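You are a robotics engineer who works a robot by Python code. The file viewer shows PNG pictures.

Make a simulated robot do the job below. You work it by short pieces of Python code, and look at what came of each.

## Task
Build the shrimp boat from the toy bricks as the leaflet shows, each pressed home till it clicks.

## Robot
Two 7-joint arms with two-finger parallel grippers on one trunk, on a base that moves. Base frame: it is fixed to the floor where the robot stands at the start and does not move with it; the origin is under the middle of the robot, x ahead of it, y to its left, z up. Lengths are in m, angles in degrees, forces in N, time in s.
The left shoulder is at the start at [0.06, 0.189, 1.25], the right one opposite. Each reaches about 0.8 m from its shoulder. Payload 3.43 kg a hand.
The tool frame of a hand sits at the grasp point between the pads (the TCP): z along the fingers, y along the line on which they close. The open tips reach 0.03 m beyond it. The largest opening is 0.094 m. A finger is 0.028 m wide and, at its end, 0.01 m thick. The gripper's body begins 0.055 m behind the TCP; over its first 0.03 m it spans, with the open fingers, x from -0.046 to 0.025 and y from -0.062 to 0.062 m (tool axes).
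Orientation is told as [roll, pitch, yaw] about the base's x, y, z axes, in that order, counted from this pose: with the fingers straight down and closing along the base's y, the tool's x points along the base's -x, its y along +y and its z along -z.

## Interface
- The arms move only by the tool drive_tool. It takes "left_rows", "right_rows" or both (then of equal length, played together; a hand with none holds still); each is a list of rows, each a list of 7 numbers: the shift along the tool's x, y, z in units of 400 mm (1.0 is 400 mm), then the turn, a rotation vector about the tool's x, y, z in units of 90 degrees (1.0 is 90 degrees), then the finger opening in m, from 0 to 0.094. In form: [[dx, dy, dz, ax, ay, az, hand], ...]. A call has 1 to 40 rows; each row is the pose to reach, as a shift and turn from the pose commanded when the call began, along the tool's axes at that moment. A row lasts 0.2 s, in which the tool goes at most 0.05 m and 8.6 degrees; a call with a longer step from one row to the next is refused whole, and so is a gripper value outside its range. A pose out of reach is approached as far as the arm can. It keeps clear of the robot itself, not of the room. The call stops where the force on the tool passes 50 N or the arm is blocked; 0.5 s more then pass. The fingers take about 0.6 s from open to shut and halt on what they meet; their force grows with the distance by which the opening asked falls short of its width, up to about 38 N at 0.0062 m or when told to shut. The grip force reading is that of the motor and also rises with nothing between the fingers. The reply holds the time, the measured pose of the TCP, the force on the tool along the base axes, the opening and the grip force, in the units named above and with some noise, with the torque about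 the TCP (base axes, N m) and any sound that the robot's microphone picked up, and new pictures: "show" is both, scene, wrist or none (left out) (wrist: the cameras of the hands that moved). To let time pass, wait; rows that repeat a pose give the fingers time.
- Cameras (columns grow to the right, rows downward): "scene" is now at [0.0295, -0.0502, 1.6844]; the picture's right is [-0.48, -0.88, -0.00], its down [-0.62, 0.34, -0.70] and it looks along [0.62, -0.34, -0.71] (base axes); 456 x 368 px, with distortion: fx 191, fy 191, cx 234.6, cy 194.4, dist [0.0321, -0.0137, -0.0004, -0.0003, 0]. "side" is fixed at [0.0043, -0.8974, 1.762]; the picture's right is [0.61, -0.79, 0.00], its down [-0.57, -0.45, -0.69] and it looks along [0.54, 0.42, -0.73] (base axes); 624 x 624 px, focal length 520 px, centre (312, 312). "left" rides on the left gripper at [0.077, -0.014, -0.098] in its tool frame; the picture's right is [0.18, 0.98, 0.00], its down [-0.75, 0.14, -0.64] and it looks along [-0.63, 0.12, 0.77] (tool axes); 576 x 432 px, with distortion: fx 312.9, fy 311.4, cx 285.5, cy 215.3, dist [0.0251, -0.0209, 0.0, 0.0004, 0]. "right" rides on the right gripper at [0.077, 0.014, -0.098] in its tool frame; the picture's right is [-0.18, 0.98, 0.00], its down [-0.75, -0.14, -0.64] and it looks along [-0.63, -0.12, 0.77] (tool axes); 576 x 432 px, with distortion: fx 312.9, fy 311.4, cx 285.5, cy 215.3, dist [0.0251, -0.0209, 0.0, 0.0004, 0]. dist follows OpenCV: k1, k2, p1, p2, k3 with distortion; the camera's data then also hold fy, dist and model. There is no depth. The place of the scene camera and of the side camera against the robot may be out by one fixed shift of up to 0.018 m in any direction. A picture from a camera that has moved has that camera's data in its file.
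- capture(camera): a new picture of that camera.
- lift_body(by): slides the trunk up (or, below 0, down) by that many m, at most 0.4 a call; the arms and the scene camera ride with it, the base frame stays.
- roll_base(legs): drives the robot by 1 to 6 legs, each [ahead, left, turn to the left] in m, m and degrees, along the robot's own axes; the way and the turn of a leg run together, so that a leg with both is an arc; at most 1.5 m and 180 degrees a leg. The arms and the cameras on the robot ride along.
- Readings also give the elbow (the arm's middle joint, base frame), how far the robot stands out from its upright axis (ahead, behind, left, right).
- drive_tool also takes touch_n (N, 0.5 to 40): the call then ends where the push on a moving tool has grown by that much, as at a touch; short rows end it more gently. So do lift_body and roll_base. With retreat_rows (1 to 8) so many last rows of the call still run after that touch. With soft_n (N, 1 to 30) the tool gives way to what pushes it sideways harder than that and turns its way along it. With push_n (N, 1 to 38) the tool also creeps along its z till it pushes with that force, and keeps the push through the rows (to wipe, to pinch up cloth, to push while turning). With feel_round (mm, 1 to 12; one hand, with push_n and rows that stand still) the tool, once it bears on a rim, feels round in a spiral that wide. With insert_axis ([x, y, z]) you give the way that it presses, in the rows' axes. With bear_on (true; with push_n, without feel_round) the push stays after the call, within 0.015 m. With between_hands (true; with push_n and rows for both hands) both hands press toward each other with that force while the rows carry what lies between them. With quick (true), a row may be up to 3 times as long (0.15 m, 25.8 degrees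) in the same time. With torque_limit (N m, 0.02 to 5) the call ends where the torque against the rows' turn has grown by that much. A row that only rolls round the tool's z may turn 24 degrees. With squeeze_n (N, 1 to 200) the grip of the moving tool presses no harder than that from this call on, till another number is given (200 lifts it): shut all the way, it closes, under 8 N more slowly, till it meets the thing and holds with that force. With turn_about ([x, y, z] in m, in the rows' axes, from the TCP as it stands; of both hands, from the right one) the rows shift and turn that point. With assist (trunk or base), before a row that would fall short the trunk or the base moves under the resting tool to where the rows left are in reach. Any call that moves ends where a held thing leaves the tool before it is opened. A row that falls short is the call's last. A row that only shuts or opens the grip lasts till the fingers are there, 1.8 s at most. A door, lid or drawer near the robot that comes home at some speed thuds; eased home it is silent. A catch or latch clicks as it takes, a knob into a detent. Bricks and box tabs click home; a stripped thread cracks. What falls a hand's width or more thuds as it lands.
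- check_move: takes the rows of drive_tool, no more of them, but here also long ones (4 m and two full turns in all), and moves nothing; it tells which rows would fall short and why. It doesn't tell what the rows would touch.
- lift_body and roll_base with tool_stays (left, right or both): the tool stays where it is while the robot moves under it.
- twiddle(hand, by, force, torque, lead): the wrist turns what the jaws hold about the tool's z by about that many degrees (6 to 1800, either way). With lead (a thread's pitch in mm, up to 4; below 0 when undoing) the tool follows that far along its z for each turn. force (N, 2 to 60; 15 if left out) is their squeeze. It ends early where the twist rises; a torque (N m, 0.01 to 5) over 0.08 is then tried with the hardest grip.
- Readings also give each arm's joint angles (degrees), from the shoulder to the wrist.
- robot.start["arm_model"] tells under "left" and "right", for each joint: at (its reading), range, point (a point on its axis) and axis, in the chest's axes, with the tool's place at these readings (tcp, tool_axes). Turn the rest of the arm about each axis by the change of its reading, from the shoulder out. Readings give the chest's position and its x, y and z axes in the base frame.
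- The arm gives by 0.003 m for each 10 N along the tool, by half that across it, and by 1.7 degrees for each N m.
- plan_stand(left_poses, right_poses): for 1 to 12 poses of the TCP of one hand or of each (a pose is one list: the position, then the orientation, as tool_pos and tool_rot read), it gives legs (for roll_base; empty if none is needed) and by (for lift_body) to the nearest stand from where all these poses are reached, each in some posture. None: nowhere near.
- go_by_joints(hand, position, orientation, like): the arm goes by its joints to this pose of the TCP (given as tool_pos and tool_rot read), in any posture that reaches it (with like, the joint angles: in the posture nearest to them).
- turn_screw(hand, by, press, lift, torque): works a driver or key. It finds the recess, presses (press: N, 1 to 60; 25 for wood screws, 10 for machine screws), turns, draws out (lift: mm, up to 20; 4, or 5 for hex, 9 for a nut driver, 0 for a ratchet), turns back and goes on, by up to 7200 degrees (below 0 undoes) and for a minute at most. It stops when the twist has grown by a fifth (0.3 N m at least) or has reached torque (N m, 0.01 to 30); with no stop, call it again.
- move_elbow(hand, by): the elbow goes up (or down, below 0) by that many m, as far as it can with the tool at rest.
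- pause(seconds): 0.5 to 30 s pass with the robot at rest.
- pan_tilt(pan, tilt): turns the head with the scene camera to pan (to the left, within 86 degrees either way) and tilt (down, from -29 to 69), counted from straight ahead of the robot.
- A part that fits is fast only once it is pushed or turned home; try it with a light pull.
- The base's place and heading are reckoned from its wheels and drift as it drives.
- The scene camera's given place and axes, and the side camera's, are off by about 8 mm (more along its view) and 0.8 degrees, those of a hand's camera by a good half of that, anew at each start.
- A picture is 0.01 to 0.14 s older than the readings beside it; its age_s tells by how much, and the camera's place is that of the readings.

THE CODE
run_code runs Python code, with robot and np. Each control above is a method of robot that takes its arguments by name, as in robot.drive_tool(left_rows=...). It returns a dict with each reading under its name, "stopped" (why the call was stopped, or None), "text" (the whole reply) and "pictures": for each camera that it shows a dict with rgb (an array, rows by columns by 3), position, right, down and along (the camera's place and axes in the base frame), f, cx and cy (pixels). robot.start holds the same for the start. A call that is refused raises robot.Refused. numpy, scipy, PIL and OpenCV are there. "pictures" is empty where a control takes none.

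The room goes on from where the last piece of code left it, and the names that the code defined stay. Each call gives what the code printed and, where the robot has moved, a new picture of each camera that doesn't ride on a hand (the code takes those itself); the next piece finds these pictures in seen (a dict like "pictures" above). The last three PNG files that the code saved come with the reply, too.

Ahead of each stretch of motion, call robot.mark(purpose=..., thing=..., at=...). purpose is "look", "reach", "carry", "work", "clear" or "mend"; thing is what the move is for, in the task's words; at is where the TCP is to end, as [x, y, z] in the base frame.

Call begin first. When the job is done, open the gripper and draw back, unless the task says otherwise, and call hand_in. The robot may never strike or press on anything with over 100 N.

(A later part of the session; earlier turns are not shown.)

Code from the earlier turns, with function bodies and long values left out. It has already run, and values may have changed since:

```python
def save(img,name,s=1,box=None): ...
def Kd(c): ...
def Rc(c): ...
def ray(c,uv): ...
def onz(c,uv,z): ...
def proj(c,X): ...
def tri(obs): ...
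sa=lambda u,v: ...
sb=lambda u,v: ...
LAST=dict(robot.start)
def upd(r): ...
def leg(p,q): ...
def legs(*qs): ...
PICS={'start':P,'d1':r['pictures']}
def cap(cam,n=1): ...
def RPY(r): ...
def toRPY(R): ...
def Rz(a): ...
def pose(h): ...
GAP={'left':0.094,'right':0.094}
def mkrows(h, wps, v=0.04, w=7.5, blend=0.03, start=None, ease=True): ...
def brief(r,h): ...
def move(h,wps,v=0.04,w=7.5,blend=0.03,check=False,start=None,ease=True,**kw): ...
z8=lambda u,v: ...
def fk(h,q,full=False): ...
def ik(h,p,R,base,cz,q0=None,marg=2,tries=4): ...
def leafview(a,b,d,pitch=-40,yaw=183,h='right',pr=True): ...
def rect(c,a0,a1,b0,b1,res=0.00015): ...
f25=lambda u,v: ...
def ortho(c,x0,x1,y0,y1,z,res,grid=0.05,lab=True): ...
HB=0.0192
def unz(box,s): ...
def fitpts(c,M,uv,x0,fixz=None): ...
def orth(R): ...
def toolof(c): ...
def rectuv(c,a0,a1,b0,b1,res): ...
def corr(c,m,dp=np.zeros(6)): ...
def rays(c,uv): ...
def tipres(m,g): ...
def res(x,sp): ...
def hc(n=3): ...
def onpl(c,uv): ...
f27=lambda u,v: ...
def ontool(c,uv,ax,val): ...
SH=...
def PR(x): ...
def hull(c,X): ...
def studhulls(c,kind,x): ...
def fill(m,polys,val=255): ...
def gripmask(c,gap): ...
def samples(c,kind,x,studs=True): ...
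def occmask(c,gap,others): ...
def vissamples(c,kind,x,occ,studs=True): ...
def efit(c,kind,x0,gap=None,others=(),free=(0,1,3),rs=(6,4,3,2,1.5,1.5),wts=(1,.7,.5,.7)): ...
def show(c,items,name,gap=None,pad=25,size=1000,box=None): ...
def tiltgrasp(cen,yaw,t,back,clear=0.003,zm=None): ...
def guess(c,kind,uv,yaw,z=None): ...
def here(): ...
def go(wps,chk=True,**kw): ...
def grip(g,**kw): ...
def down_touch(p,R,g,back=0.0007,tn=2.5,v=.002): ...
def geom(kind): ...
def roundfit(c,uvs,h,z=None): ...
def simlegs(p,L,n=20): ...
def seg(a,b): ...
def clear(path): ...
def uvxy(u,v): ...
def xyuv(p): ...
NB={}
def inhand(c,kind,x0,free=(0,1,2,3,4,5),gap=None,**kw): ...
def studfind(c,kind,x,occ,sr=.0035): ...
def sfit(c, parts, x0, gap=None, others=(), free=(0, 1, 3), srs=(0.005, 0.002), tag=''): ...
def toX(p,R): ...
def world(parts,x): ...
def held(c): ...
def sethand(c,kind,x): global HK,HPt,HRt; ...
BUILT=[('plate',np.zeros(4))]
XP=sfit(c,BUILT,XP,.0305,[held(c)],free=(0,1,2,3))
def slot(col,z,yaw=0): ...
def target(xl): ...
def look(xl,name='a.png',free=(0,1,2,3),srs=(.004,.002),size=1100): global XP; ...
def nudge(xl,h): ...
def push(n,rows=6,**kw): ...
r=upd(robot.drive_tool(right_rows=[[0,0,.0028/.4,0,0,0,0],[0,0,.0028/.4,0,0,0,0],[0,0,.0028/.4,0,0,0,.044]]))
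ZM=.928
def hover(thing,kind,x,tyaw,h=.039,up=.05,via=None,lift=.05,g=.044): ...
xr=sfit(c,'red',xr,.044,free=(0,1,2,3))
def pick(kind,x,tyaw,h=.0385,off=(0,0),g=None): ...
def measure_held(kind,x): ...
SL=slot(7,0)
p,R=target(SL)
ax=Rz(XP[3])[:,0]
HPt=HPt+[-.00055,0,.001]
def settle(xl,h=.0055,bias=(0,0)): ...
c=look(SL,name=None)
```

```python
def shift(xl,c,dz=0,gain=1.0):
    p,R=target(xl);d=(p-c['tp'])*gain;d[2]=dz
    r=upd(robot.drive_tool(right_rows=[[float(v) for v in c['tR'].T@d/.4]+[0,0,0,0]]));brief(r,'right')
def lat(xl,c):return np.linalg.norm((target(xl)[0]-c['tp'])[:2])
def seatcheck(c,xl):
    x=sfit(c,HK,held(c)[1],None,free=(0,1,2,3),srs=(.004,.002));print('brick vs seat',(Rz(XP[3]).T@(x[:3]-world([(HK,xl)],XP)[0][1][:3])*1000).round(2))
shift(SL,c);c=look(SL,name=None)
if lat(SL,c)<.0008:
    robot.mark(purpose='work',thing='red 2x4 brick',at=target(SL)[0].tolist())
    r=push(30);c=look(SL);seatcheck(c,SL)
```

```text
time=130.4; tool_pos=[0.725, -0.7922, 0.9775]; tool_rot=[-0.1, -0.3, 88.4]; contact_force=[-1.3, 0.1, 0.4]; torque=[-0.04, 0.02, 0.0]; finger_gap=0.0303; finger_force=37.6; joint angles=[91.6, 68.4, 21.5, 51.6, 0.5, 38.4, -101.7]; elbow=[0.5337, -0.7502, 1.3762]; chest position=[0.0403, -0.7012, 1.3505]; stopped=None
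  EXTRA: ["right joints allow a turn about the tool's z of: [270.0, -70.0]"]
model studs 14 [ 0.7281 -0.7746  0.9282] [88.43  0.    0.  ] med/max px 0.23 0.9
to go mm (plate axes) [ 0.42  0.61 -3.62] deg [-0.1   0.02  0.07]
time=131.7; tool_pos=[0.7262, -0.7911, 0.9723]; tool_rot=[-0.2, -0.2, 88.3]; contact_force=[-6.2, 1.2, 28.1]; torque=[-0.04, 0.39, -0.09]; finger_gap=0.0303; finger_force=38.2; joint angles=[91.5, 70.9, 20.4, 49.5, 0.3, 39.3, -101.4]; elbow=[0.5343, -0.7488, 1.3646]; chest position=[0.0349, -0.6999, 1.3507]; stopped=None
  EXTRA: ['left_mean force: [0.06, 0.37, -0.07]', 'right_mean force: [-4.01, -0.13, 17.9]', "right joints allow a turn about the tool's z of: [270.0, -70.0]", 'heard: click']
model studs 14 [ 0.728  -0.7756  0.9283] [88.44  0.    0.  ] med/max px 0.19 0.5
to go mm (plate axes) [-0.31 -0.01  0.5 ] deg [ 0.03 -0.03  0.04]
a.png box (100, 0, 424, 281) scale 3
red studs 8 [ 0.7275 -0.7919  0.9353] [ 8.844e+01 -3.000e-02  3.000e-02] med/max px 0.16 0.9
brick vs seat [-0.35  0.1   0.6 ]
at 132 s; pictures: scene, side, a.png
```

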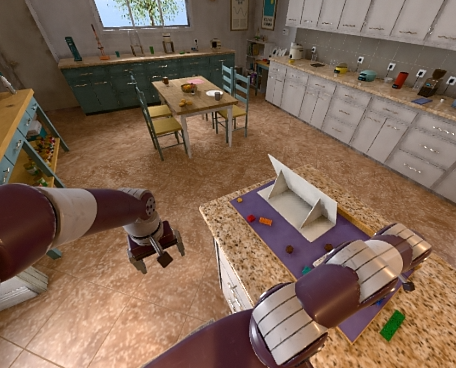

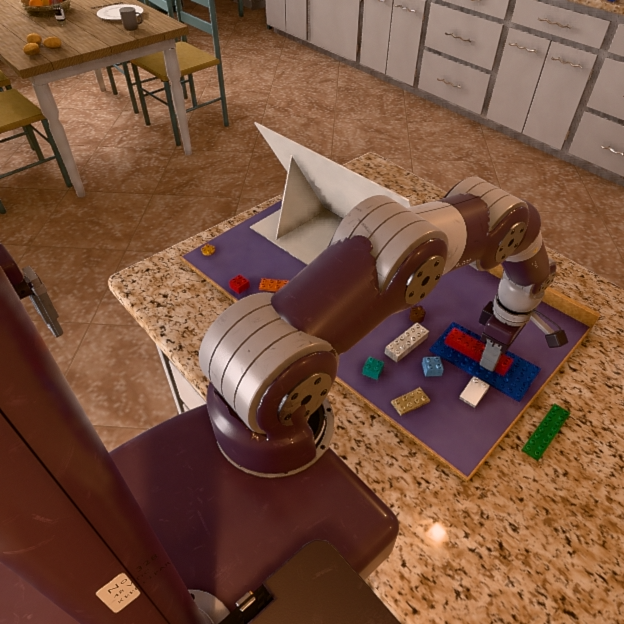

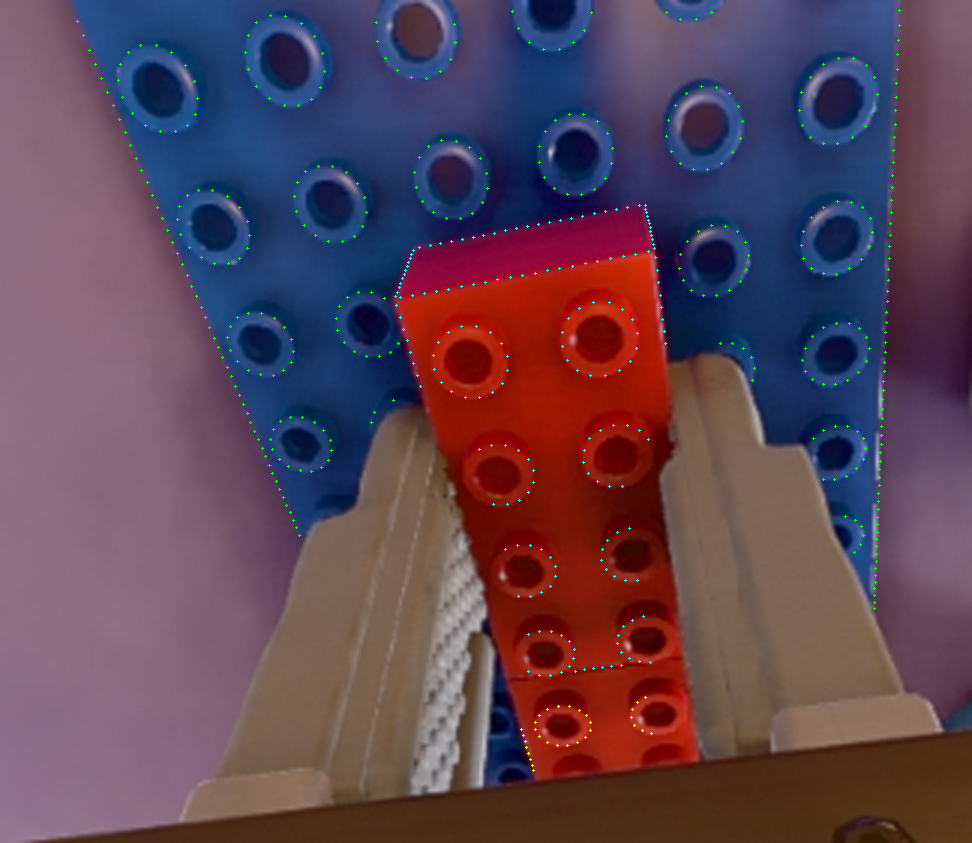

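```python
def release(thing,xl,g=.044,k=.00047):
    robot.mark(purpose='clear',thing=thing,at=(np.array(LAST['right_tool_pos'])+[0,0,.05]).tolist())
    d=max(0,LAST['right_contact_force'][2])*k
    r=upd(robot.drive_tool(right_rows=[[0,0,-.6*d/.4,0,0,0,0],[0,0,-d/.4,0,0,0,0],[0,0,-d/.4,0,0,0,0],[0,0,-d/.4,0,0,0,g]]));GAP['right']=g;brief(r,'right')
    BUILT.append((HK,xl))
release('red 2x4 brick',SL)
x=NB['white'][1].copy()
c=hover('white 2x6 brick','white',x,x[3])
xr=efit(c,'white',x,.044,rs=(8,6,4,3,2));xr=sfit(c,'white',xr,.044,free=(0,1,2,3));show(c,[('white',xr)],'a.png',.044,size=900,pad=80)
```

```text
time=133.0; tool_pos=[0.7259, -0.7919, 0.9714]; tool_rot=[0.0, -0.2, 88.2]; contact_force=[1.0, 0.5, 2.2]; torque=[0.01, 0.02, 0.02]; finger_gap=0.0445; finger_force=0.1; joint angles=[91.6, 69.4, 21.3, 51.0, 0.3, 38.2, -101.4]; elbow=[0.5326, -0.7495, 1.3709]; chest position=[0.041, -0.7013, 1.351]; stopped=None
  EXTRA: ['left_mean force: [0.08, -0.06, 0.01]', 'right_mean force: [-0.61, 0.56, 2.54]', "right joints allow a turn about the tool's z of: [270.0, -70.0]"]
time=136.7; tool_pos=[0.6653, -0.6378, 1.0165]; tool_rot=[-0.4, -0.2, -9.7]; contact_force=[-0.3, 0.8, 0.6]; torque=[0.0, -0.01, -0.02]; finger_gap=0.0443; finger_force=0.0; joint angles=[73.0, 47.3, 33.1, 73.2, -0.9, 26.1, 16.2]; elbow=[0.5115, -0.6526, 1.4516]; chest position=[0.041, -0.7003, 1.3515]; stopped=None
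  EXTRA: ["right joints allow a turn about the tool's z of: [150.0, -180.0]"]
white fit [ 0.6685 -0.6363  0.928 ] [-9.49] n 287 med px 0.22
white studs 12 [ 0.6681 -0.6361  0.9291] [-9.57  0.    0.  ] med/max px 0.03 0.2
a.png box (159, 0, 409, 275) scale 3
at 137 s; pictures: scene, side, a.png
```

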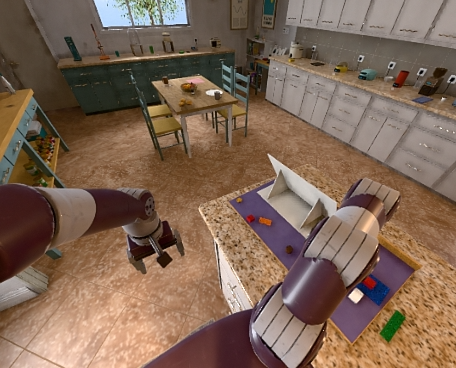

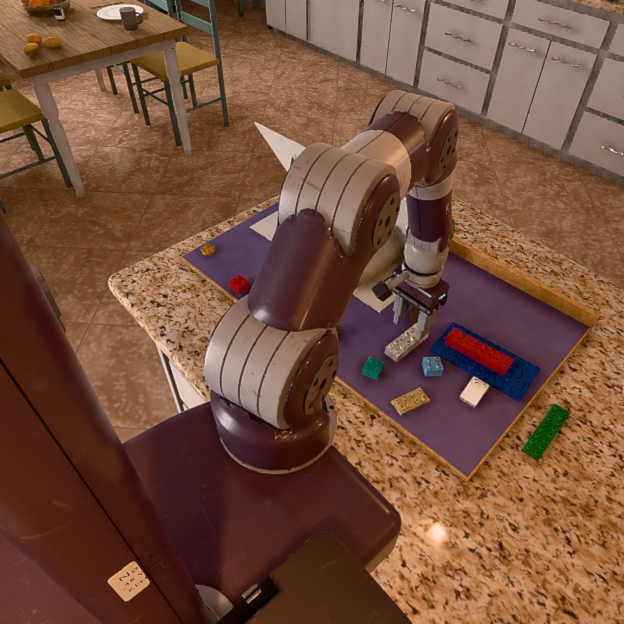

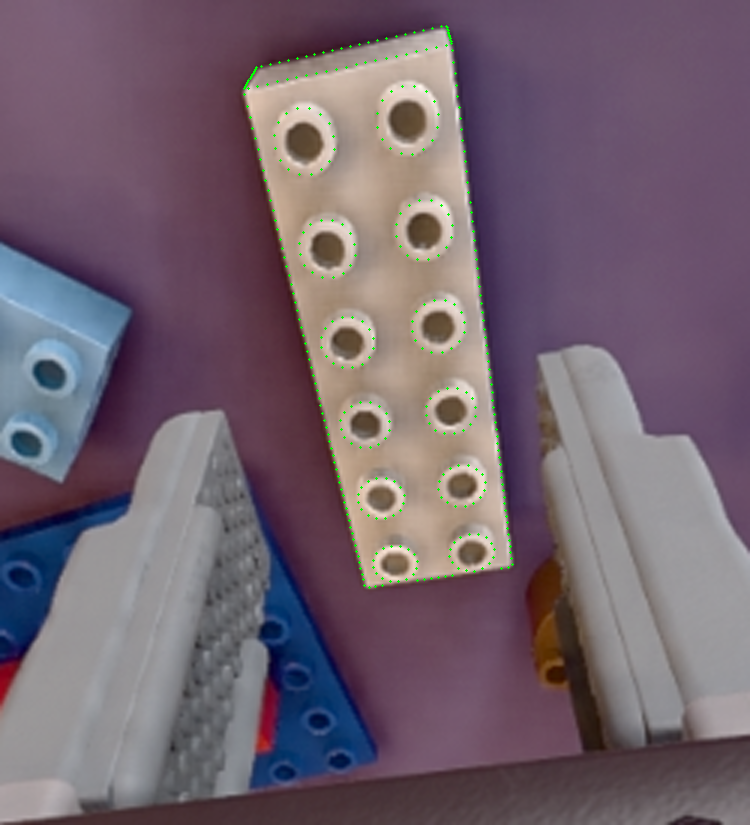

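```python
c=pick('white',xr,xr[3],h=.036,off=(.006,0))
SL=slot(7,HB);p,R=target(SL)
robot.mark(purpose='carry',thing='white 2x6 brick',at=p.tolist())
go([(c['tp']+[0,0,.06],c['tR'],0),(p+[0,0,.035],R,0),(p+[0,0,.011],R,0)],v=.035,blend=.015)
c=look(SL)
```

```text
time=138.1; tool_pos=[0.6718, -0.6389, 0.9656]; tool_rot=[0.3, 0.2, -9.7]; contact_force=[1.1, 1.2, -0.9]; torque=[-0.03, -0.05, 0.04]; finger_gap=0.0443; finger_force=0.0; joint angles=[73.4, 57.4, 32.1, 65.9, 0.8, 24.6, 14.1]; elbow=[0.5214, -0.6514, 1.4028]; chest position=[0.0412, -0.7003, 1.3515]; stopped=None
  EXTRA: ["right joints allow a turn about the tool's z of: [150.0, -180.0]"]
time=138.6; tool_pos=[0.6725, -0.6368, 0.9656]; tool_rot=[0.3, 0.2, -9.7]; contact_force=[0.0, 0.5, 0.5]; torque=[0.01, 0.0, 0.04]; finger_gap=0.0307; finger_force=38.1; joint angles=[73.4, 57.3, 32.0, 65.9, 0.7, 24.7, 14.2]; elbow=[0.5277, -0.6521, 1.4041]; chest position=[0.0411, -0.7004, 1.3515]; stopped=None
  EXTRA: ['left_mean force: [0.1, -0.03, -0.26]', 'right_mean force: [0.06, -0.02, 0.1]', "right joints allow a turn about the tool's z of: [150.0, -180.0]"]
white studs 12 [ 0.668  -0.6361  0.9296] [-9.59  0.    0.  ] med/max px 0.07 0.7
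  in tool mm [ 5.28 -0.25 36.26] rot [-0.21 -0.18  0.1 ]
white fit [ 0.6685 -0.6361  0.929 ] [-9.55] n 219 med px 0.14
  edge-stud mm [-0.48  0.    0.57]
b.png box (199, 0, 347, 257) scale 2
time=142.6; tool_pos=[0.7259, -0.7858, 1.0002]; tool_rot=[0.0, 0.1, 88.3]; contact_force=[0.1, 0.3, -0.8]; torque=[0.02, 0.01, 0.0]; finger_gap=0.0307; finger_force=38.2; joint angles=[91.0, 64.0, 22.5, 54.5, 0.0, 38.8, -100.6]; elbow=[0.5319, -0.7438, 1.3942]; chest position=[0.0413, -0.7011, 1.3507]; stopped=None
  EXTRA: ["right joints allow a turn about the tool's z of: [270.0, -70.0]"]
model studs 9 [ 0.7276 -0.776   0.9277] [88.43  0.    0.  ] med/max px 0.06 0.6
to go mm (plate axes) [-0.43  0.46 -9.34] deg [ 0.24  0.14 -0.07]
a.png box (129, 0, 408, 281) scale 3
at 143 s; pictures: scene, side, b.png, a.png
```

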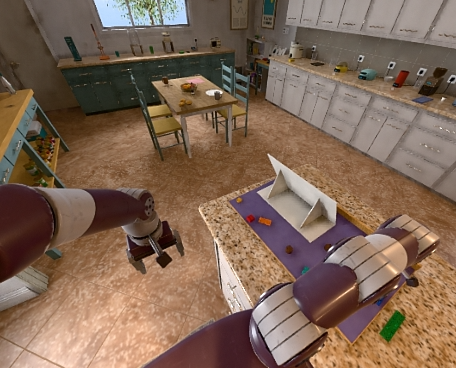

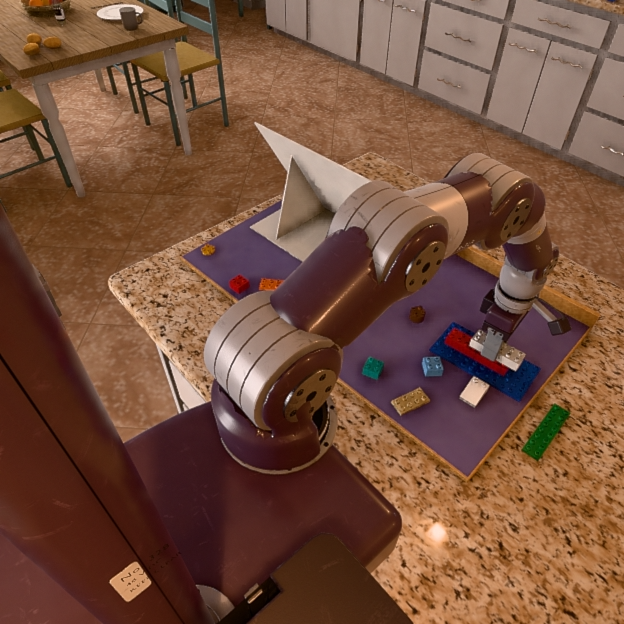

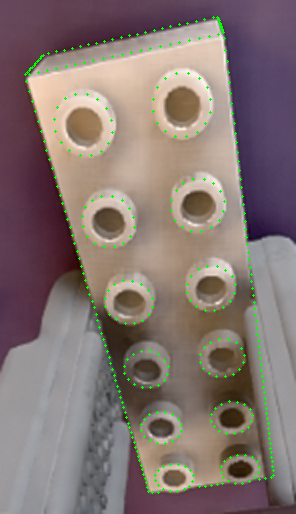

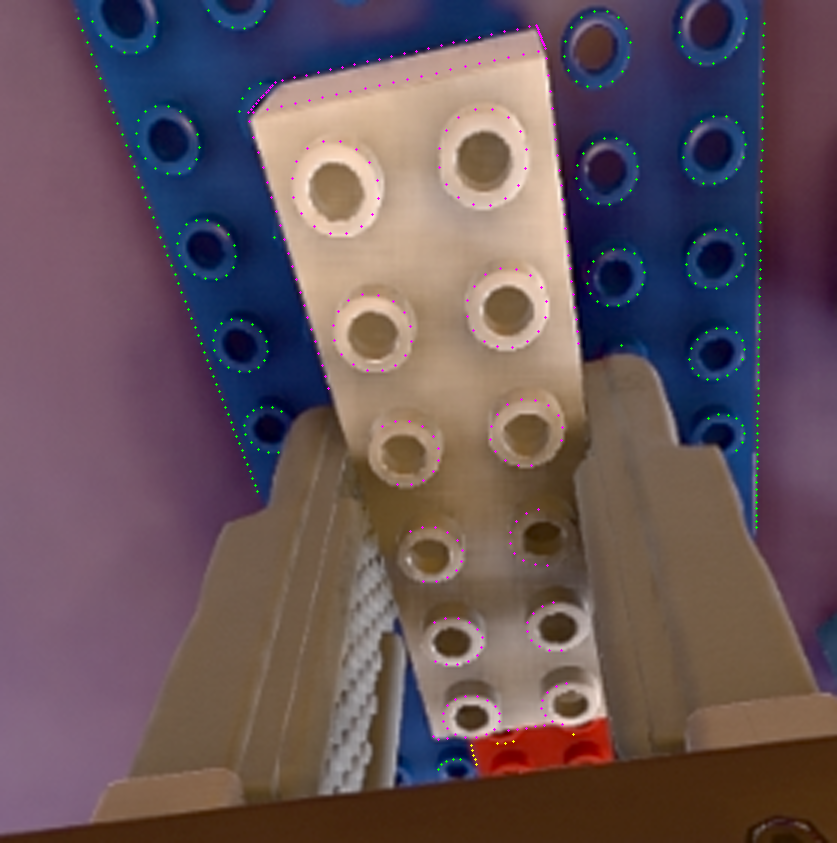

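```python
HPt=HPt+[-.0002,0,.0003]
def seat(thing,xl,n=30,tol=.0008,bias=(0,0),rows=6):
    robot.mark(purpose='work',thing=thing,at=target(xl)[0].tolist())
    settle(xl,bias=bias);c=look(xl,name=None)
    for i in range(2):
        if lat(xl,c)>tol and lat(xl,c)<.003: shift(xl,c);c=look(xl,name=None)
    dz=c['tp'][2]-target(xl)[0][2]
    if lat(xl,c)<tol and dz<.0055:
        r=push(n,rows);c=look(xl);seatcheck(c,xl)
    else: print('NOT PRESSED');c=look(xl)
    return c
c=seat('white 2x6 brick',SL,n=34)
```

```text
time=144.2; tool_pos=[0.7259, -0.7885, 0.9953]; tool_rot=[0.4, 0.2, 88.3]; contact_force=[-0.4, -0.1, 0.5]; torque=[0.07, 0.02, -0.01]; finger_gap=0.0307; finger_force=37.6; joint angles=[91.0, 65.4, 21.9, 53.4, -0.5, 39.4, -100.3]; elbow=[0.5321, -0.7457, 1.3885]; chest position=[0.0412, -0.7013, 1.3506]; stopped=stopped in row 6 (right hand): the force on the tool changed by as much as was asked; the commanded pose now lies on the row's line, as far along as the tool got
  EXTRA: ["right joints allow a turn about the tool's z of: [270.0, -70.0]", "stopped in row 6 (right hand): the force on the tool changed by as much as was asked; the commanded pose now lies on the row's line, as far along as the tool got"]
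model studs 11 [ 0.7264 -0.7764  0.9284] [88.38  0.    0.  ] med/max px 0.15 0.6
to go mm (plate axes) [ 0.83  1.02 -4.07] deg [-0.23 -0.08 -0.08]
time=144.6; tool_pos=[0.7262, -0.7874, 0.9944]; tool_rot=[0.2, 0.3, 88.4]; contact_force=[-0.6, -0.8, -0.6]; torque=[0.03, 0.0, 0.0]; finger_gap=0.0307; finger_force=38.2; joint angles=[90.9, 65.1, 22.2, 53.7, -0.6, 39.1, -100.1]; elbow=[0.5308, -0.742, 1.3901]; chest position=[0.0412, -0.7012, 1.3506]; stopped=None
  EXTRA: ["right joints allow a turn about the tool's z of: [270.0, -70.0]"]
model studs 10 [ 0.7283 -0.7763  0.9284] [88.28  0.    0.  ] med/max px 0.17 0.7
to go mm (plate axes) [ 0.28 -0.22 -3.58] deg [-0.05 -0.18 -0.06]
time=146.1; tool_pos=[0.7251, -0.7884, 0.9906]; tool_rot=[0.1, 0.2, 88.3]; contact_force=[-4.4, 1.9, 33.8]; torque=[0.07, 0.21, 0.01]; finger_gap=0.0307; finger_force=37.8; joint angles=[91.0, 67.5, 21.2, 51.7, -0.3, 39.7, -100.4]; elbow=[0.5348, -0.7469, 1.3812]; chest position=[0.0348, -0.7, 1.3508]; stopped=None
  EXTRA: ['left_mean force: [-0.22, 0.25, -0.18]', 'right_mean force: [-2.46, 1.2, 21.62]', "right joints allow a turn about the tool's z of: [270.0, -70.0]", 'heard: click']
model studs 10 [ 0.726  -0.7761  0.9284] [88.38  0.    0.  ] med/max px 0.14 0.4
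to go mm (plate axes) [-0.01  0.04  0.29] deg [ 0.18 -0.08 -0.01]
a.png box (120, 0, 412, 282) scale 3
white studs 12 [ 0.7256 -0.7922  0.9541] [ 8.831e+01 -1.800e-01  8.000e-02] med/max px 0.16 1.2
brick vs seat [-0.1  -0.05  0.15]
at 146 s; pictures: scene, side, a.png
```

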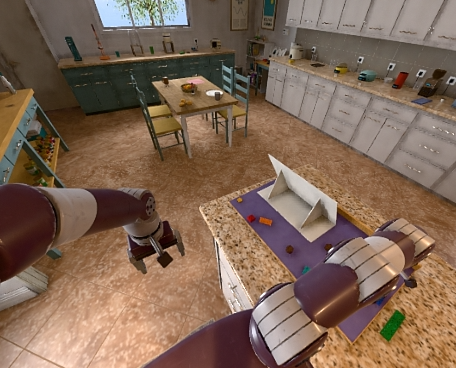

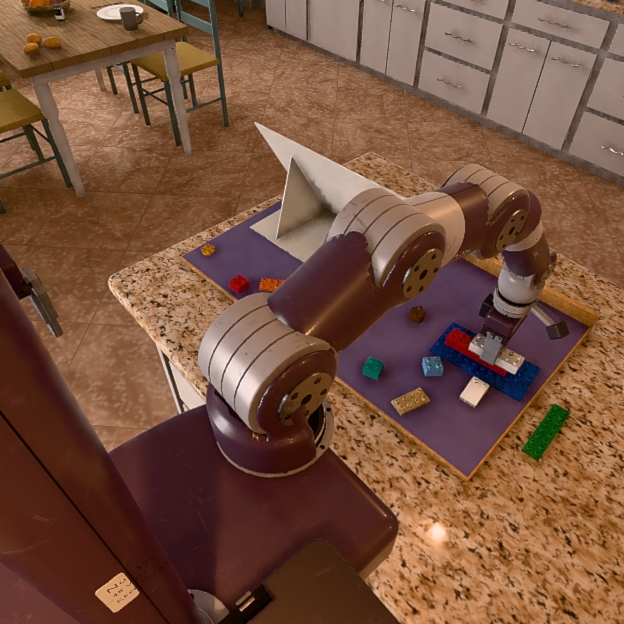

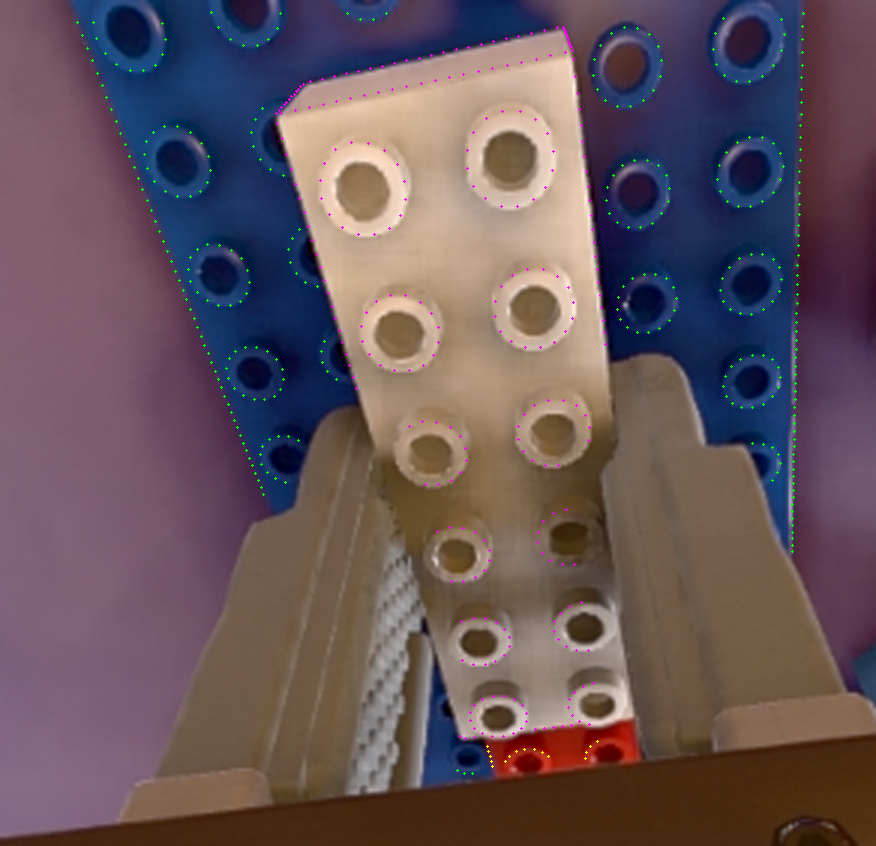

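```python
release('white 2x6 brick',SL,k=.0005)
x=np.array([.5536,-.7115,ZM,155.8])
c=hover('tan 2x4 plate','p24',x,x[3],h=.033,up=.045,lift=.04)
xr=efit(c,'p24',x,.044,rs=(8,6,4,3,2));xr=sfit(c,'p24',xr,.044,free=(0,1,2,3));show(c,[('p24',xr)],'a.png',.044,size=900,pad=80)
```

```text
time=147.4; tool_pos=[0.7264, -0.7891, 0.9933]; tool_rot=[0.6, -0.1, 88.2]; contact_force=[0.6, -0.1, -0.1]; torque=[0.01, 0.02, -0.01]; finger_gap=0.0448; finger_force=0.1; joint angles=[91.2, 65.7, 21.9, 53.3, -0.1, 39.6, -100.8]; elbow=[0.5325, -0.7484, 1.3879]; chest position=[0.042, -0.6997, 1.3494]; stopped=None
  EXTRA: ['left_mean force: [-0.34, -0.14, -0.12]', 'right_mean force: [-0.29, -0.22, -0.26]', "right joints allow a turn about the tool's z of: [270.0, -70.0]"]
time=150.3; tool_pos=[0.553, -0.7112, 1.0047]; tool_rot=[0.1, 0.2, 156.0]; contact_force=[-1.1, 0.6, -0.3]; torque=[0.0, -0.01, 0.0]; finger_gap=0.0448; finger_force=0.0; joint angles=[84.3, 33.8, 46.3, 93.1, -1.1, 6.7, -160.5]; elbow=[0.4863, -0.7074, 1.4777]; chest position=[0.041, -0.7008, 1.3515]; stopped=None
  EXTRA: ["right joints allow a turn about the tool's z of: [330.0, -10.0]"]
p24 fit [ 0.552  -0.7115  0.928 ] [155.82] n 268 med px 0.16
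p24 studs 8 [ 0.5519 -0.7114  0.9277] [155.88   0.     0.  ] med/max px 0.02 0.2
a.png box (169, 0, 406, 253) scale 3
at 150 s; pictures: scene, side, a.png
```

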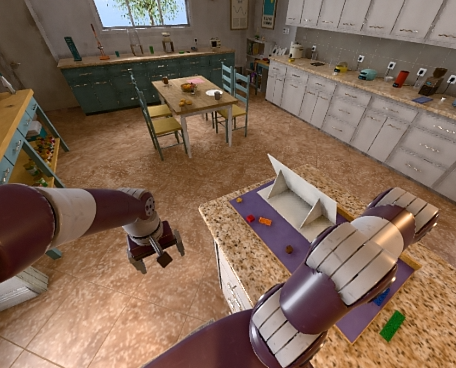

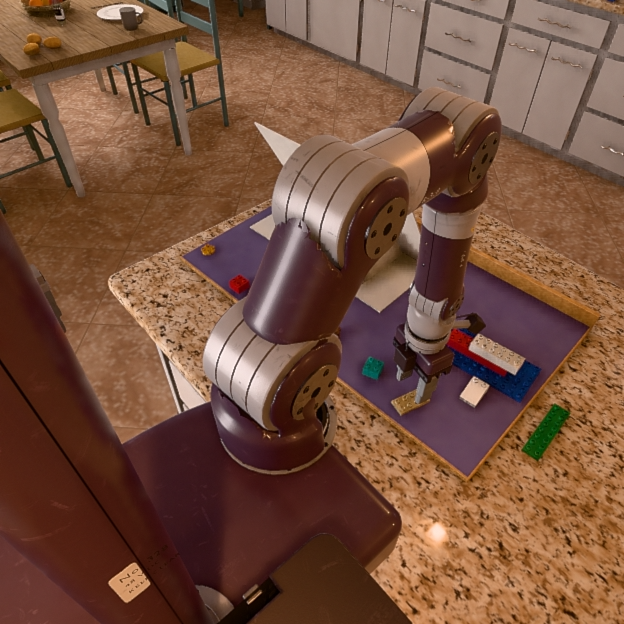

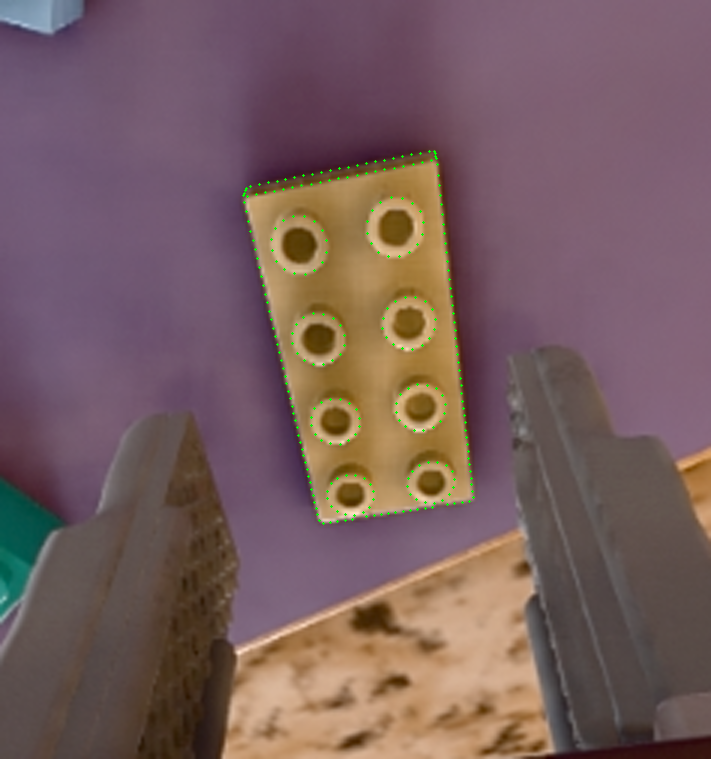

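```python
pr=xr[:3]+Rz(xr[3])@[-.006,0,.030];Rr=RPY([0,0,xr[3]])
go([(pr+[0,0,.025],Rr,.044),(pr+[0,0,.009],Rr,.044)],v=.015,blend=.008)
down_touch(pr-[0,0,.004],Rr,.044,back=0,tn=3)
c=hc();y=sfit(c,'p24',xr,None,free=(0,1,2,3));sethand(c,'p24',y);print(c['tp'])
```

```text
time=151.4; tool_pos=[0.5562, -0.7152, 0.9668]; tool_rot=[0.1, 0.2, 155.9]; contact_force=[0.2, 0.5, 0.3]; torque=[0.02, 0.02, 0.01]; finger_gap=0.0448; finger_force=0.0; joint angles=[84.9, 41.4, 46.7, 87.1, -1.6, 4.6, -160.7]; elbow=[0.4981, -0.7101, 1.4402]; chest position=[0.0409, -0.7006, 1.3515]; stopped=None
  EXTRA: ["right joints allow a turn about the tool's z of: [360.0, -170.0]"]
time=152.9; tool_pos=[0.5571, -0.715, 0.9619]; tool_rot=[0.1, 0.2, 155.9]; contact_force=[0.9, -1.1, 0.0]; torque=[-0.06, 0.03, 0.01]; finger_gap=0.0448; finger_force=0.0; joint angles=[84.8, 42.5, 46.8, 86.3, -1.5, 4.2, -160.6]; elbow=[0.4994, -0.71, 1.4351]; chest position=[0.0409, -0.7007, 1.3514]; stopped=stopped in row 5 (right hand): the force on the tool changed by as much as was asked; the commanded pose now lies on the row's line, as far along as the tool got
  EXTRA: ["right joints allow a turn about the tool's z of: [360.0, -170.0]", "stopped in row 5 (right hand): the force on the tool changed by as much as was asked; the commanded pose now lies on the row's line, as far along as the tool got"]
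p24 studs 8 [ 0.5519 -0.7126  0.9288] [155.72   0.     0.  ] med/max px 0.06 0.2
  in tool mm [-5.97 -0.19 33.11] rot [-0.08  0.02 -0.21]
[ 0.55727659 -0.71514992  0.96191388]
at 153 s; pictures: scene, side
```

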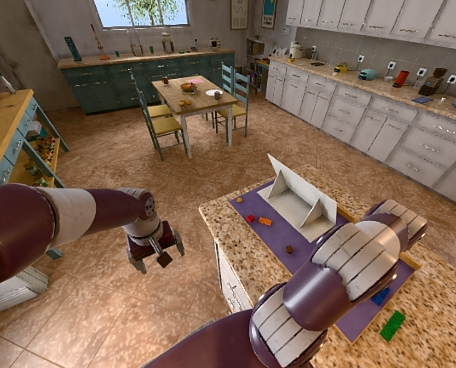

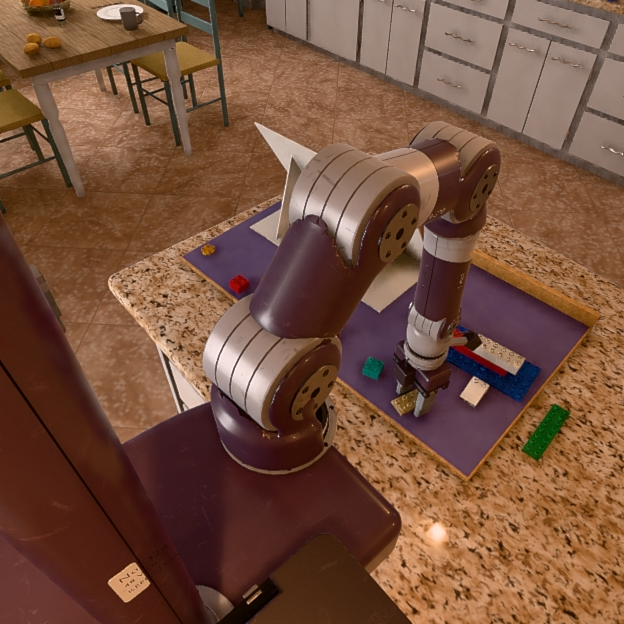

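```python
def lift_grip(d=.0007):
    r=upd(robot.drive_tool(right_rows=[[0,0,-d/.4,0,0,0,GAP['right']],[0,0,-d/.4,0,0,0,0]]));GAP['right']=0;brief(r,'right');assert LAST['right_finger_gap']>.027
lift_grip()
c=measure_held('p24',y)
SL=slot(2,HB);p,R=target(SL);ax=Rz(XP[3])[:,0]
robot.mark(purpose='carry',thing='tan 2x4 plate',at=p.tolist())
go([(c['tp']+[0,0,.06],c['tR'],0),(p+ax*.006+[0,0,.045],R,0),(p+ax*.006+[0,0,.011],R,0)],v=.035,blend=.015)
c=look(SL)
```

```text
time=153.9; tool_pos=[0.5567, -0.716, 0.962]; tool_rot=[0.2, 0.0, 155.7]; contact_force=[-0.9, 0.0, -0.7]; torque=[0.04, -0.01, 0.02]; finger_gap=0.0305; finger_force=37.9; joint angles=[84.8, 42.4, 46.7, 86.3, -1.8, 4.5, -160.0]; elbow=[0.4972, -0.7073, 1.4365]; chest position=[0.0409, -0.7007, 1.3515]; stopped=None
  EXTRA: ["right joints allow a turn about the tool's z of: [360.0, -170.0]"]
p24 studs 8 [ 0.5521 -0.7114  0.9281] [155.69   0.     0.  ] med/max px 0.18 0.4
  in tool mm [-5.99 -0.37 33.93] rot [-0.21 -0.02  0.12]
p24 fit [ 0.552  -0.7114  0.9278] [155.62] n 163 med px 0.13
  edge-stud mm [-0.04  0.05  0.29]
b.png box (226, 76, 343, 237) scale 3
time=157.0; tool_pos=[0.7276, -0.7127, 0.9999]; tool_rot=[0.0, -0.1, 88.4]; contact_force=[0.6, -0.5, 0.4]; torque=[-0.01, -0.03, 0.0]; finger_gap=0.0305; finger_force=38.0; joint angles=[82.5, 61.8, 23.8, 57.5, 0.1, 36.7, -92.3]; elbow=[0.5337, -0.6995, 1.4078]; chest position=[0.0422, -0.7005, 1.3521]; stopped=None
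  EXTRA: ["right joints allow a turn about the tool's z of: [260.0, -80.0]"]
model studs 13 [ 0.7267 -0.7777  0.9294] [88.4  0.   0. ] med/max px 0.16 0.8
to go mm (plate axes) [ -7.82   0.37 -12.17] deg [ 0.29 -0.04 -0.08]
a.png box (129, 0, 407, 269) scale 3
at 157 s; pictures: scene, side, b.png, a.png
```

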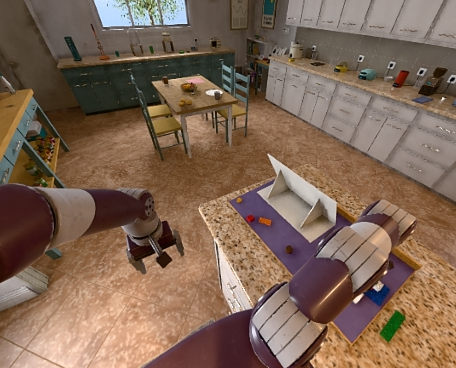

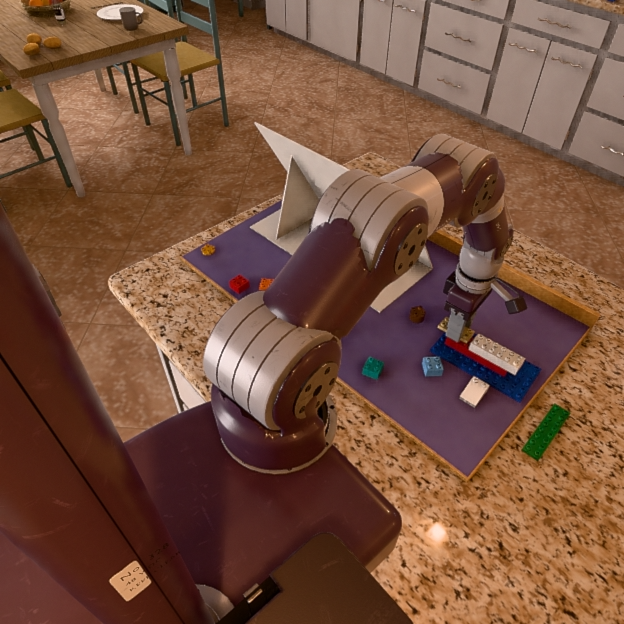

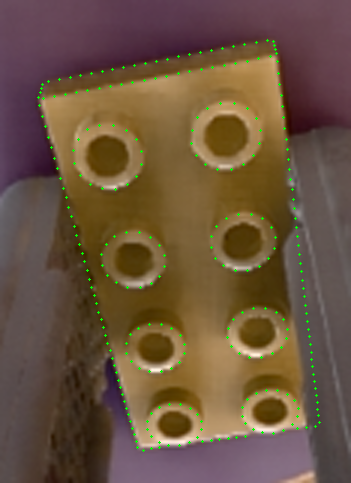

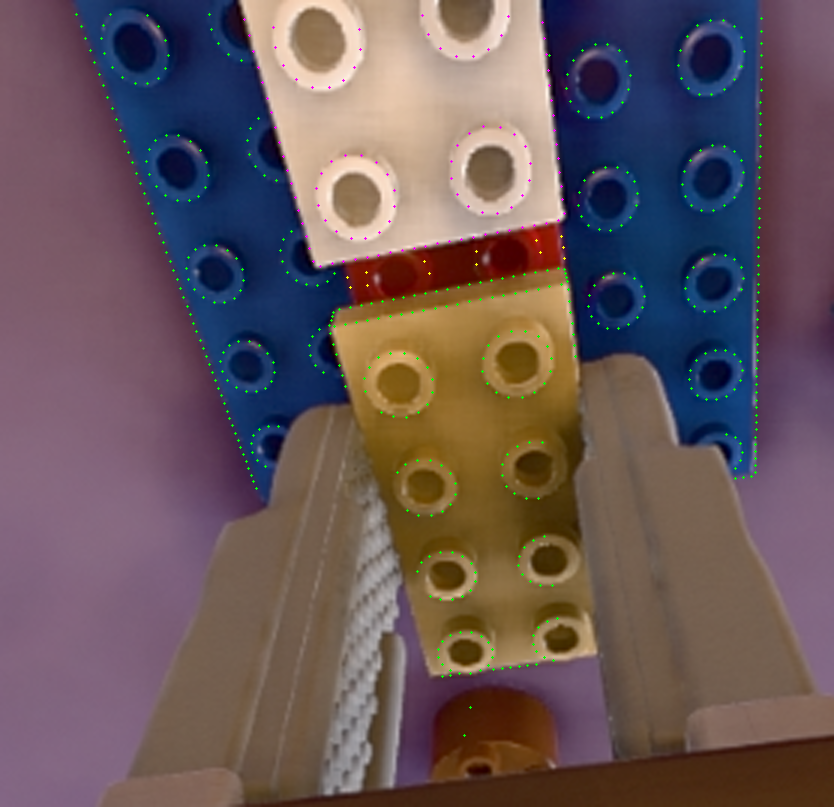

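```python
c=seat('tan 2x4 plate',SL,n=27,bias=(.0002,0))
```

```text
time=159.3; tool_pos=[0.7271, -0.7198, 0.9919]; tool_rot=[0.5, -0.4, 88.5]; contact_force=[-0.6, 0.3, 1.5]; torque=[-0.01, -0.04, 0.03]; finger_gap=0.0305; finger_force=37.7; joint angles=[83.5, 63.9, 23.2, 56.0, 0.5, 37.2, -93.7]; elbow=[0.5384, -0.7051, 1.397]; chest position=[0.042, -0.7006, 1.352]; stopped=stopped in row 9 (right hand): the force on the tool changed by as much as was asked; the commanded pose now lies on the row's line, as far along as the tool got
  EXTRA: ["right joints allow a turn about the tool's z of: [260.0, -80.0]", "stopped in row 9 (right hand): the force on the tool changed by as much as was asked; the commanded pose now lies on the row's line, as far along as the tool got"]
model studs 11 [ 0.7262 -0.7775  0.9291] [88.52  0.    0.  ] med/max px 0.12 0.6
to go mm (plate axes) [-0.15  0.43 -2.95] deg [-0.19  0.31 -0.02]
time=160.8; tool_pos=[0.7279, -0.7187, 0.9882]; tool_rot=[0.2, -0.2, 88.5]; contact_force=[-2.4, 3.5, 26.3]; torque=[-0.09, 0.22, -0.01]; finger_gap=0.0305; finger_force=37.8; joint angles=[83.5, 65.8, 22.5, 54.4, 0.2, 37.6, -93.4]; elbow=[0.5378, -0.7062, 1.3874]; chest position=[0.0354, -0.6986, 1.3505]; stopped=None
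  EXTRA: ['left_mean force: [-0.03, 0.03, -0.06]', 'right_mean force: [-0.94, 2.39, 18.51]', "right joints allow a turn about the tool's z of: [260.0, -80.0]", 'heard: click']
model studs 11 [ 0.7262 -0.777   0.9293] [88.48  0.    0.  ] med/max px 0.21 0.4
to go mm (plate axes) [-0.18  0.3   0.37] deg [ 0.02  0.26 -0.07]
a.png box (115, 0, 413, 250) scale 3
p24 studs 8 [ 0.728  -0.7128  0.9546] [ 8.842e+01 -2.000e-02 -2.600e-01] med/max px 0.09 0.5
brick vs seat [ 0.19 -0.11 -0.29]
at 161 s; pictures: scene, side, a.png
```

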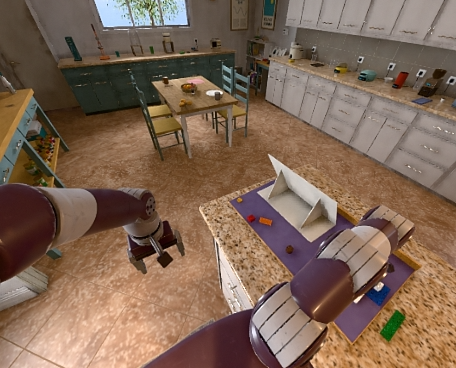

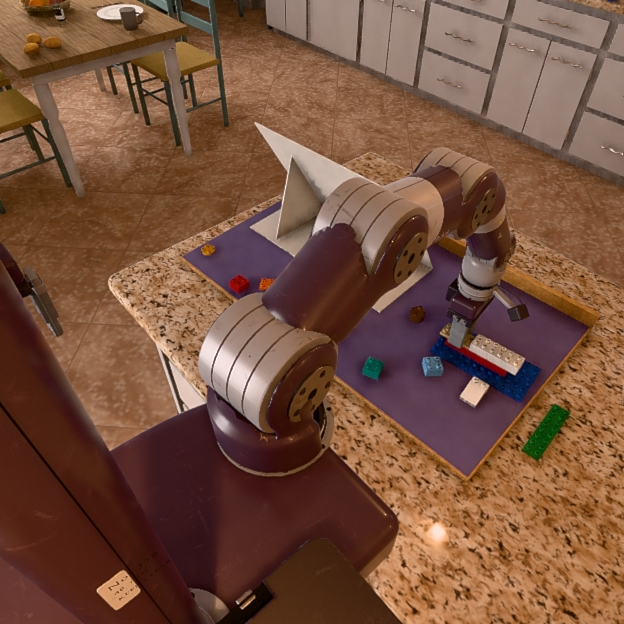

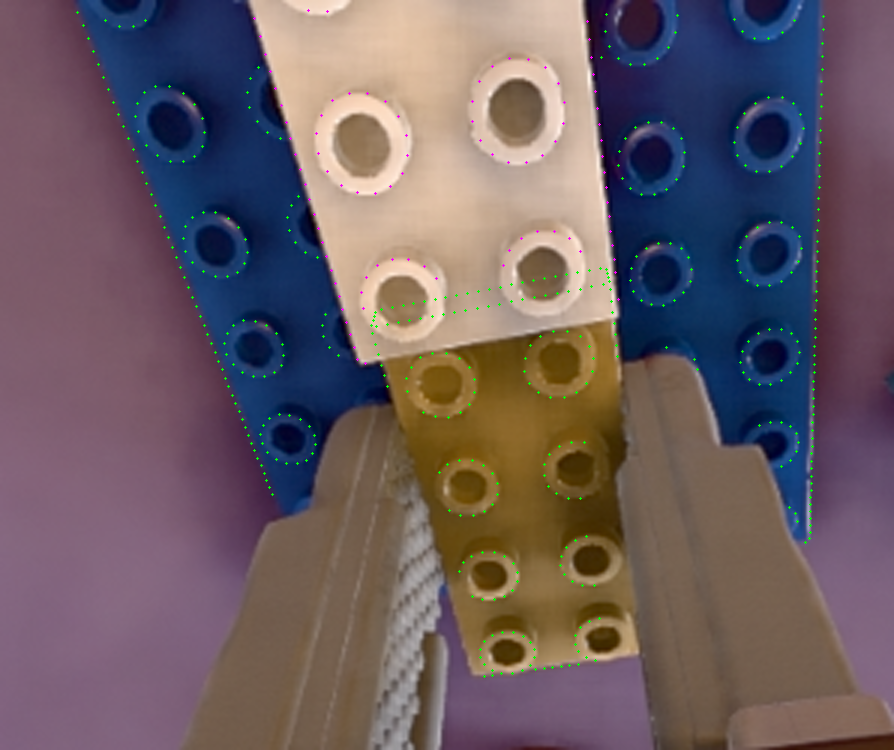

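```python
release('tan 2x4 plate',SL,k=.0005)
x=np.array([.5705,-.6195,ZM,101.3])
c=hover('teal 2x2 brick','b22',x,x[3],h=.037,up=.045,lift=.04)
xr=efit(c,'b22',x,.044,rs=(8,6,4,3,2));xs=sfit(c,'b22',xr,.044);show(c,[('b22',xs)],'c.png',.044,size=600,pad=60)
assert np.linalg.norm(xs[:2]-x[:2])<.005 and abs(xs[3]-x[3])<2
c=pick('b22',xs,xs[3],h=.037)
SL=slot(6,2*HB);p,R=target(SL)
robot.mark(purpose='carry',thing='teal 2x2 brick',at=p.tolist())
go([(c['tp']+[0,0,.068],c['tR'],0),(p+[0,0,.032],R,0),(p+[0,0,.011],R,0)],v=.035,blend=.015)
c=look(SL)
```

```text
time=161.8; tool_pos=[0.7252, -0.7215, 0.9873]; tool_rot=[0.4, -0.1, 88.4]; contact_force=[-0.7, -0.6, 0.6]; torque=[-0.04, -0.02, 0.02]; finger_gap=0.0437; finger_force=0.2; joint angles=[83.5, 64.2, 23.4, 55.9, 0.2, 36.8, -93.4]; elbow=[0.536, -0.7047, 1.3929]; chest position=[0.0407, -0.7009, 1.3511]; stopped=None
  EXTRA: ['left_mean force: [0.06, 0.18, -0.07]', 'right_mean force: [0.04, 0.19, 1.08]', "right joints allow a turn about the tool's z of: [260.0, -80.0]"]
time=163.7; tool_pos=[0.5693, -0.6202, 1.0116]; tool_rot=[0.0, -0.1, 100.9]; contact_force=[0.1, -0.8, -0.8]; torque=[0.0, 0.0, -0.02]; finger_gap=0.0437; finger_force=0.0; joint angles=[68.6, 35.1, 43.7, 90.5, 0.6, 10.5, -91.6]; elbow=[0.4857, -0.6366, 1.4775]; chest position=[0.0402, -0.7006, 1.3506]; stopped=None
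  EXTRA: ["right joints allow a turn about the tool's z of: [260.0, -80.0]"]
b22 fit [ 0.5713 -0.6172  0.928 ] [101.7] n 185 med px 0.27
b22 studs 4 [ 0.5713 -0.6171  0.928 ] [101.51   0.     0.  ] med/max px 0.0 0.0
c.png box (192, 20, 381, 217) scale 3
time=165.1; tool_pos=[0.5707, -0.6191, 0.9637]; tool_rot=[0.1, -0.1, 101.5]; contact_force=[-1.1, -0.7, -0.1]; torque=[0.0, 0.0, -0.02]; finger_gap=0.0437; finger_force=0.0; joint angles=[68.4, 44.1, 44.5, 83.8, 1.0, 7.5, -92.2]; elbow=[0.5006, -0.6332, 1.4348]; chest position=[0.0403, -0.7005, 1.3506]; stopped=None
  EXTRA: ["right joints allow a turn about the tool's z of: [260.0, -80.0]"]
time=165.8; tool_pos=[0.5711, -0.6188, 0.9636]; tool_rot=[0.1, 0.0, 101.7]; contact_force=[-0.6, -0.1, 0.8]; torque=[0.01, -0.01, 0.0]; finger_gap=0.0309; finger_force=38.5; joint angles=[68.4, 44.3, 44.4, 83.7, 0.8, 7.8, -92.2]; elbow=[0.4985, -0.6289, 1.4335]; chest position=[0.0403, -0.7005, 1.3505]; stopped=None
  EXTRA: ['left_mean force: [-0.36, 0.04, 0.2]', 'right_mean force: [0.12, 0.42, -0.03]', "right joints allow a turn about the tool's z of: [260.0, -80.0]"]
b22 studs 4 [ 0.5739 -0.6147  0.9281] [101.61   0.     0.  ] med/max px 0.09 0.3
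  in tool mm [-1.46 -0.48 35.57] rot [-0.19  0.1  -0.1 ]
b22 fit [ 0.5739 -0.615   0.9282] [101.58] n 80 med px 0.26
  edge-stud mm [ 0.27  0.03 -0.13]
b.png box (231, 102, 342, 220) scale 5
time=168.3; tool_pos=[0.7227, -0.7795, 1.02]; tool_rot=[0.1, 0.1, 88.7]; contact_force=[-0.6, -0.5, -0.7]; torque=[-0.02, -0.01, 0.02]; finger_gap=0.0309; finger_force=38.3; joint angles=[90.3, 59.5, 23.3, 58.3, -0.1, 38.9, -100.3]; elbow=[0.5277, -0.7389, 1.4185]; chest position=[0.0401, -0.7005, 1.3509]; stopped=None
  EXTRA: ["right joints allow a turn about the tool's z of: [270.0, -70.0]"]
model studs 18 [ 0.7253 -0.7772  0.9277] [88.53  0.    0.  ] med/max px 0.06 0.4
to go mm (plate axes) [ -0.36  -2.35 -11.81] deg [ 0.01 -0.23 -0.17]
a.png box (139, 0, 392, 280) scale 3
at 168 s; pictures: scene, side, c.png, b.png, a.png
```

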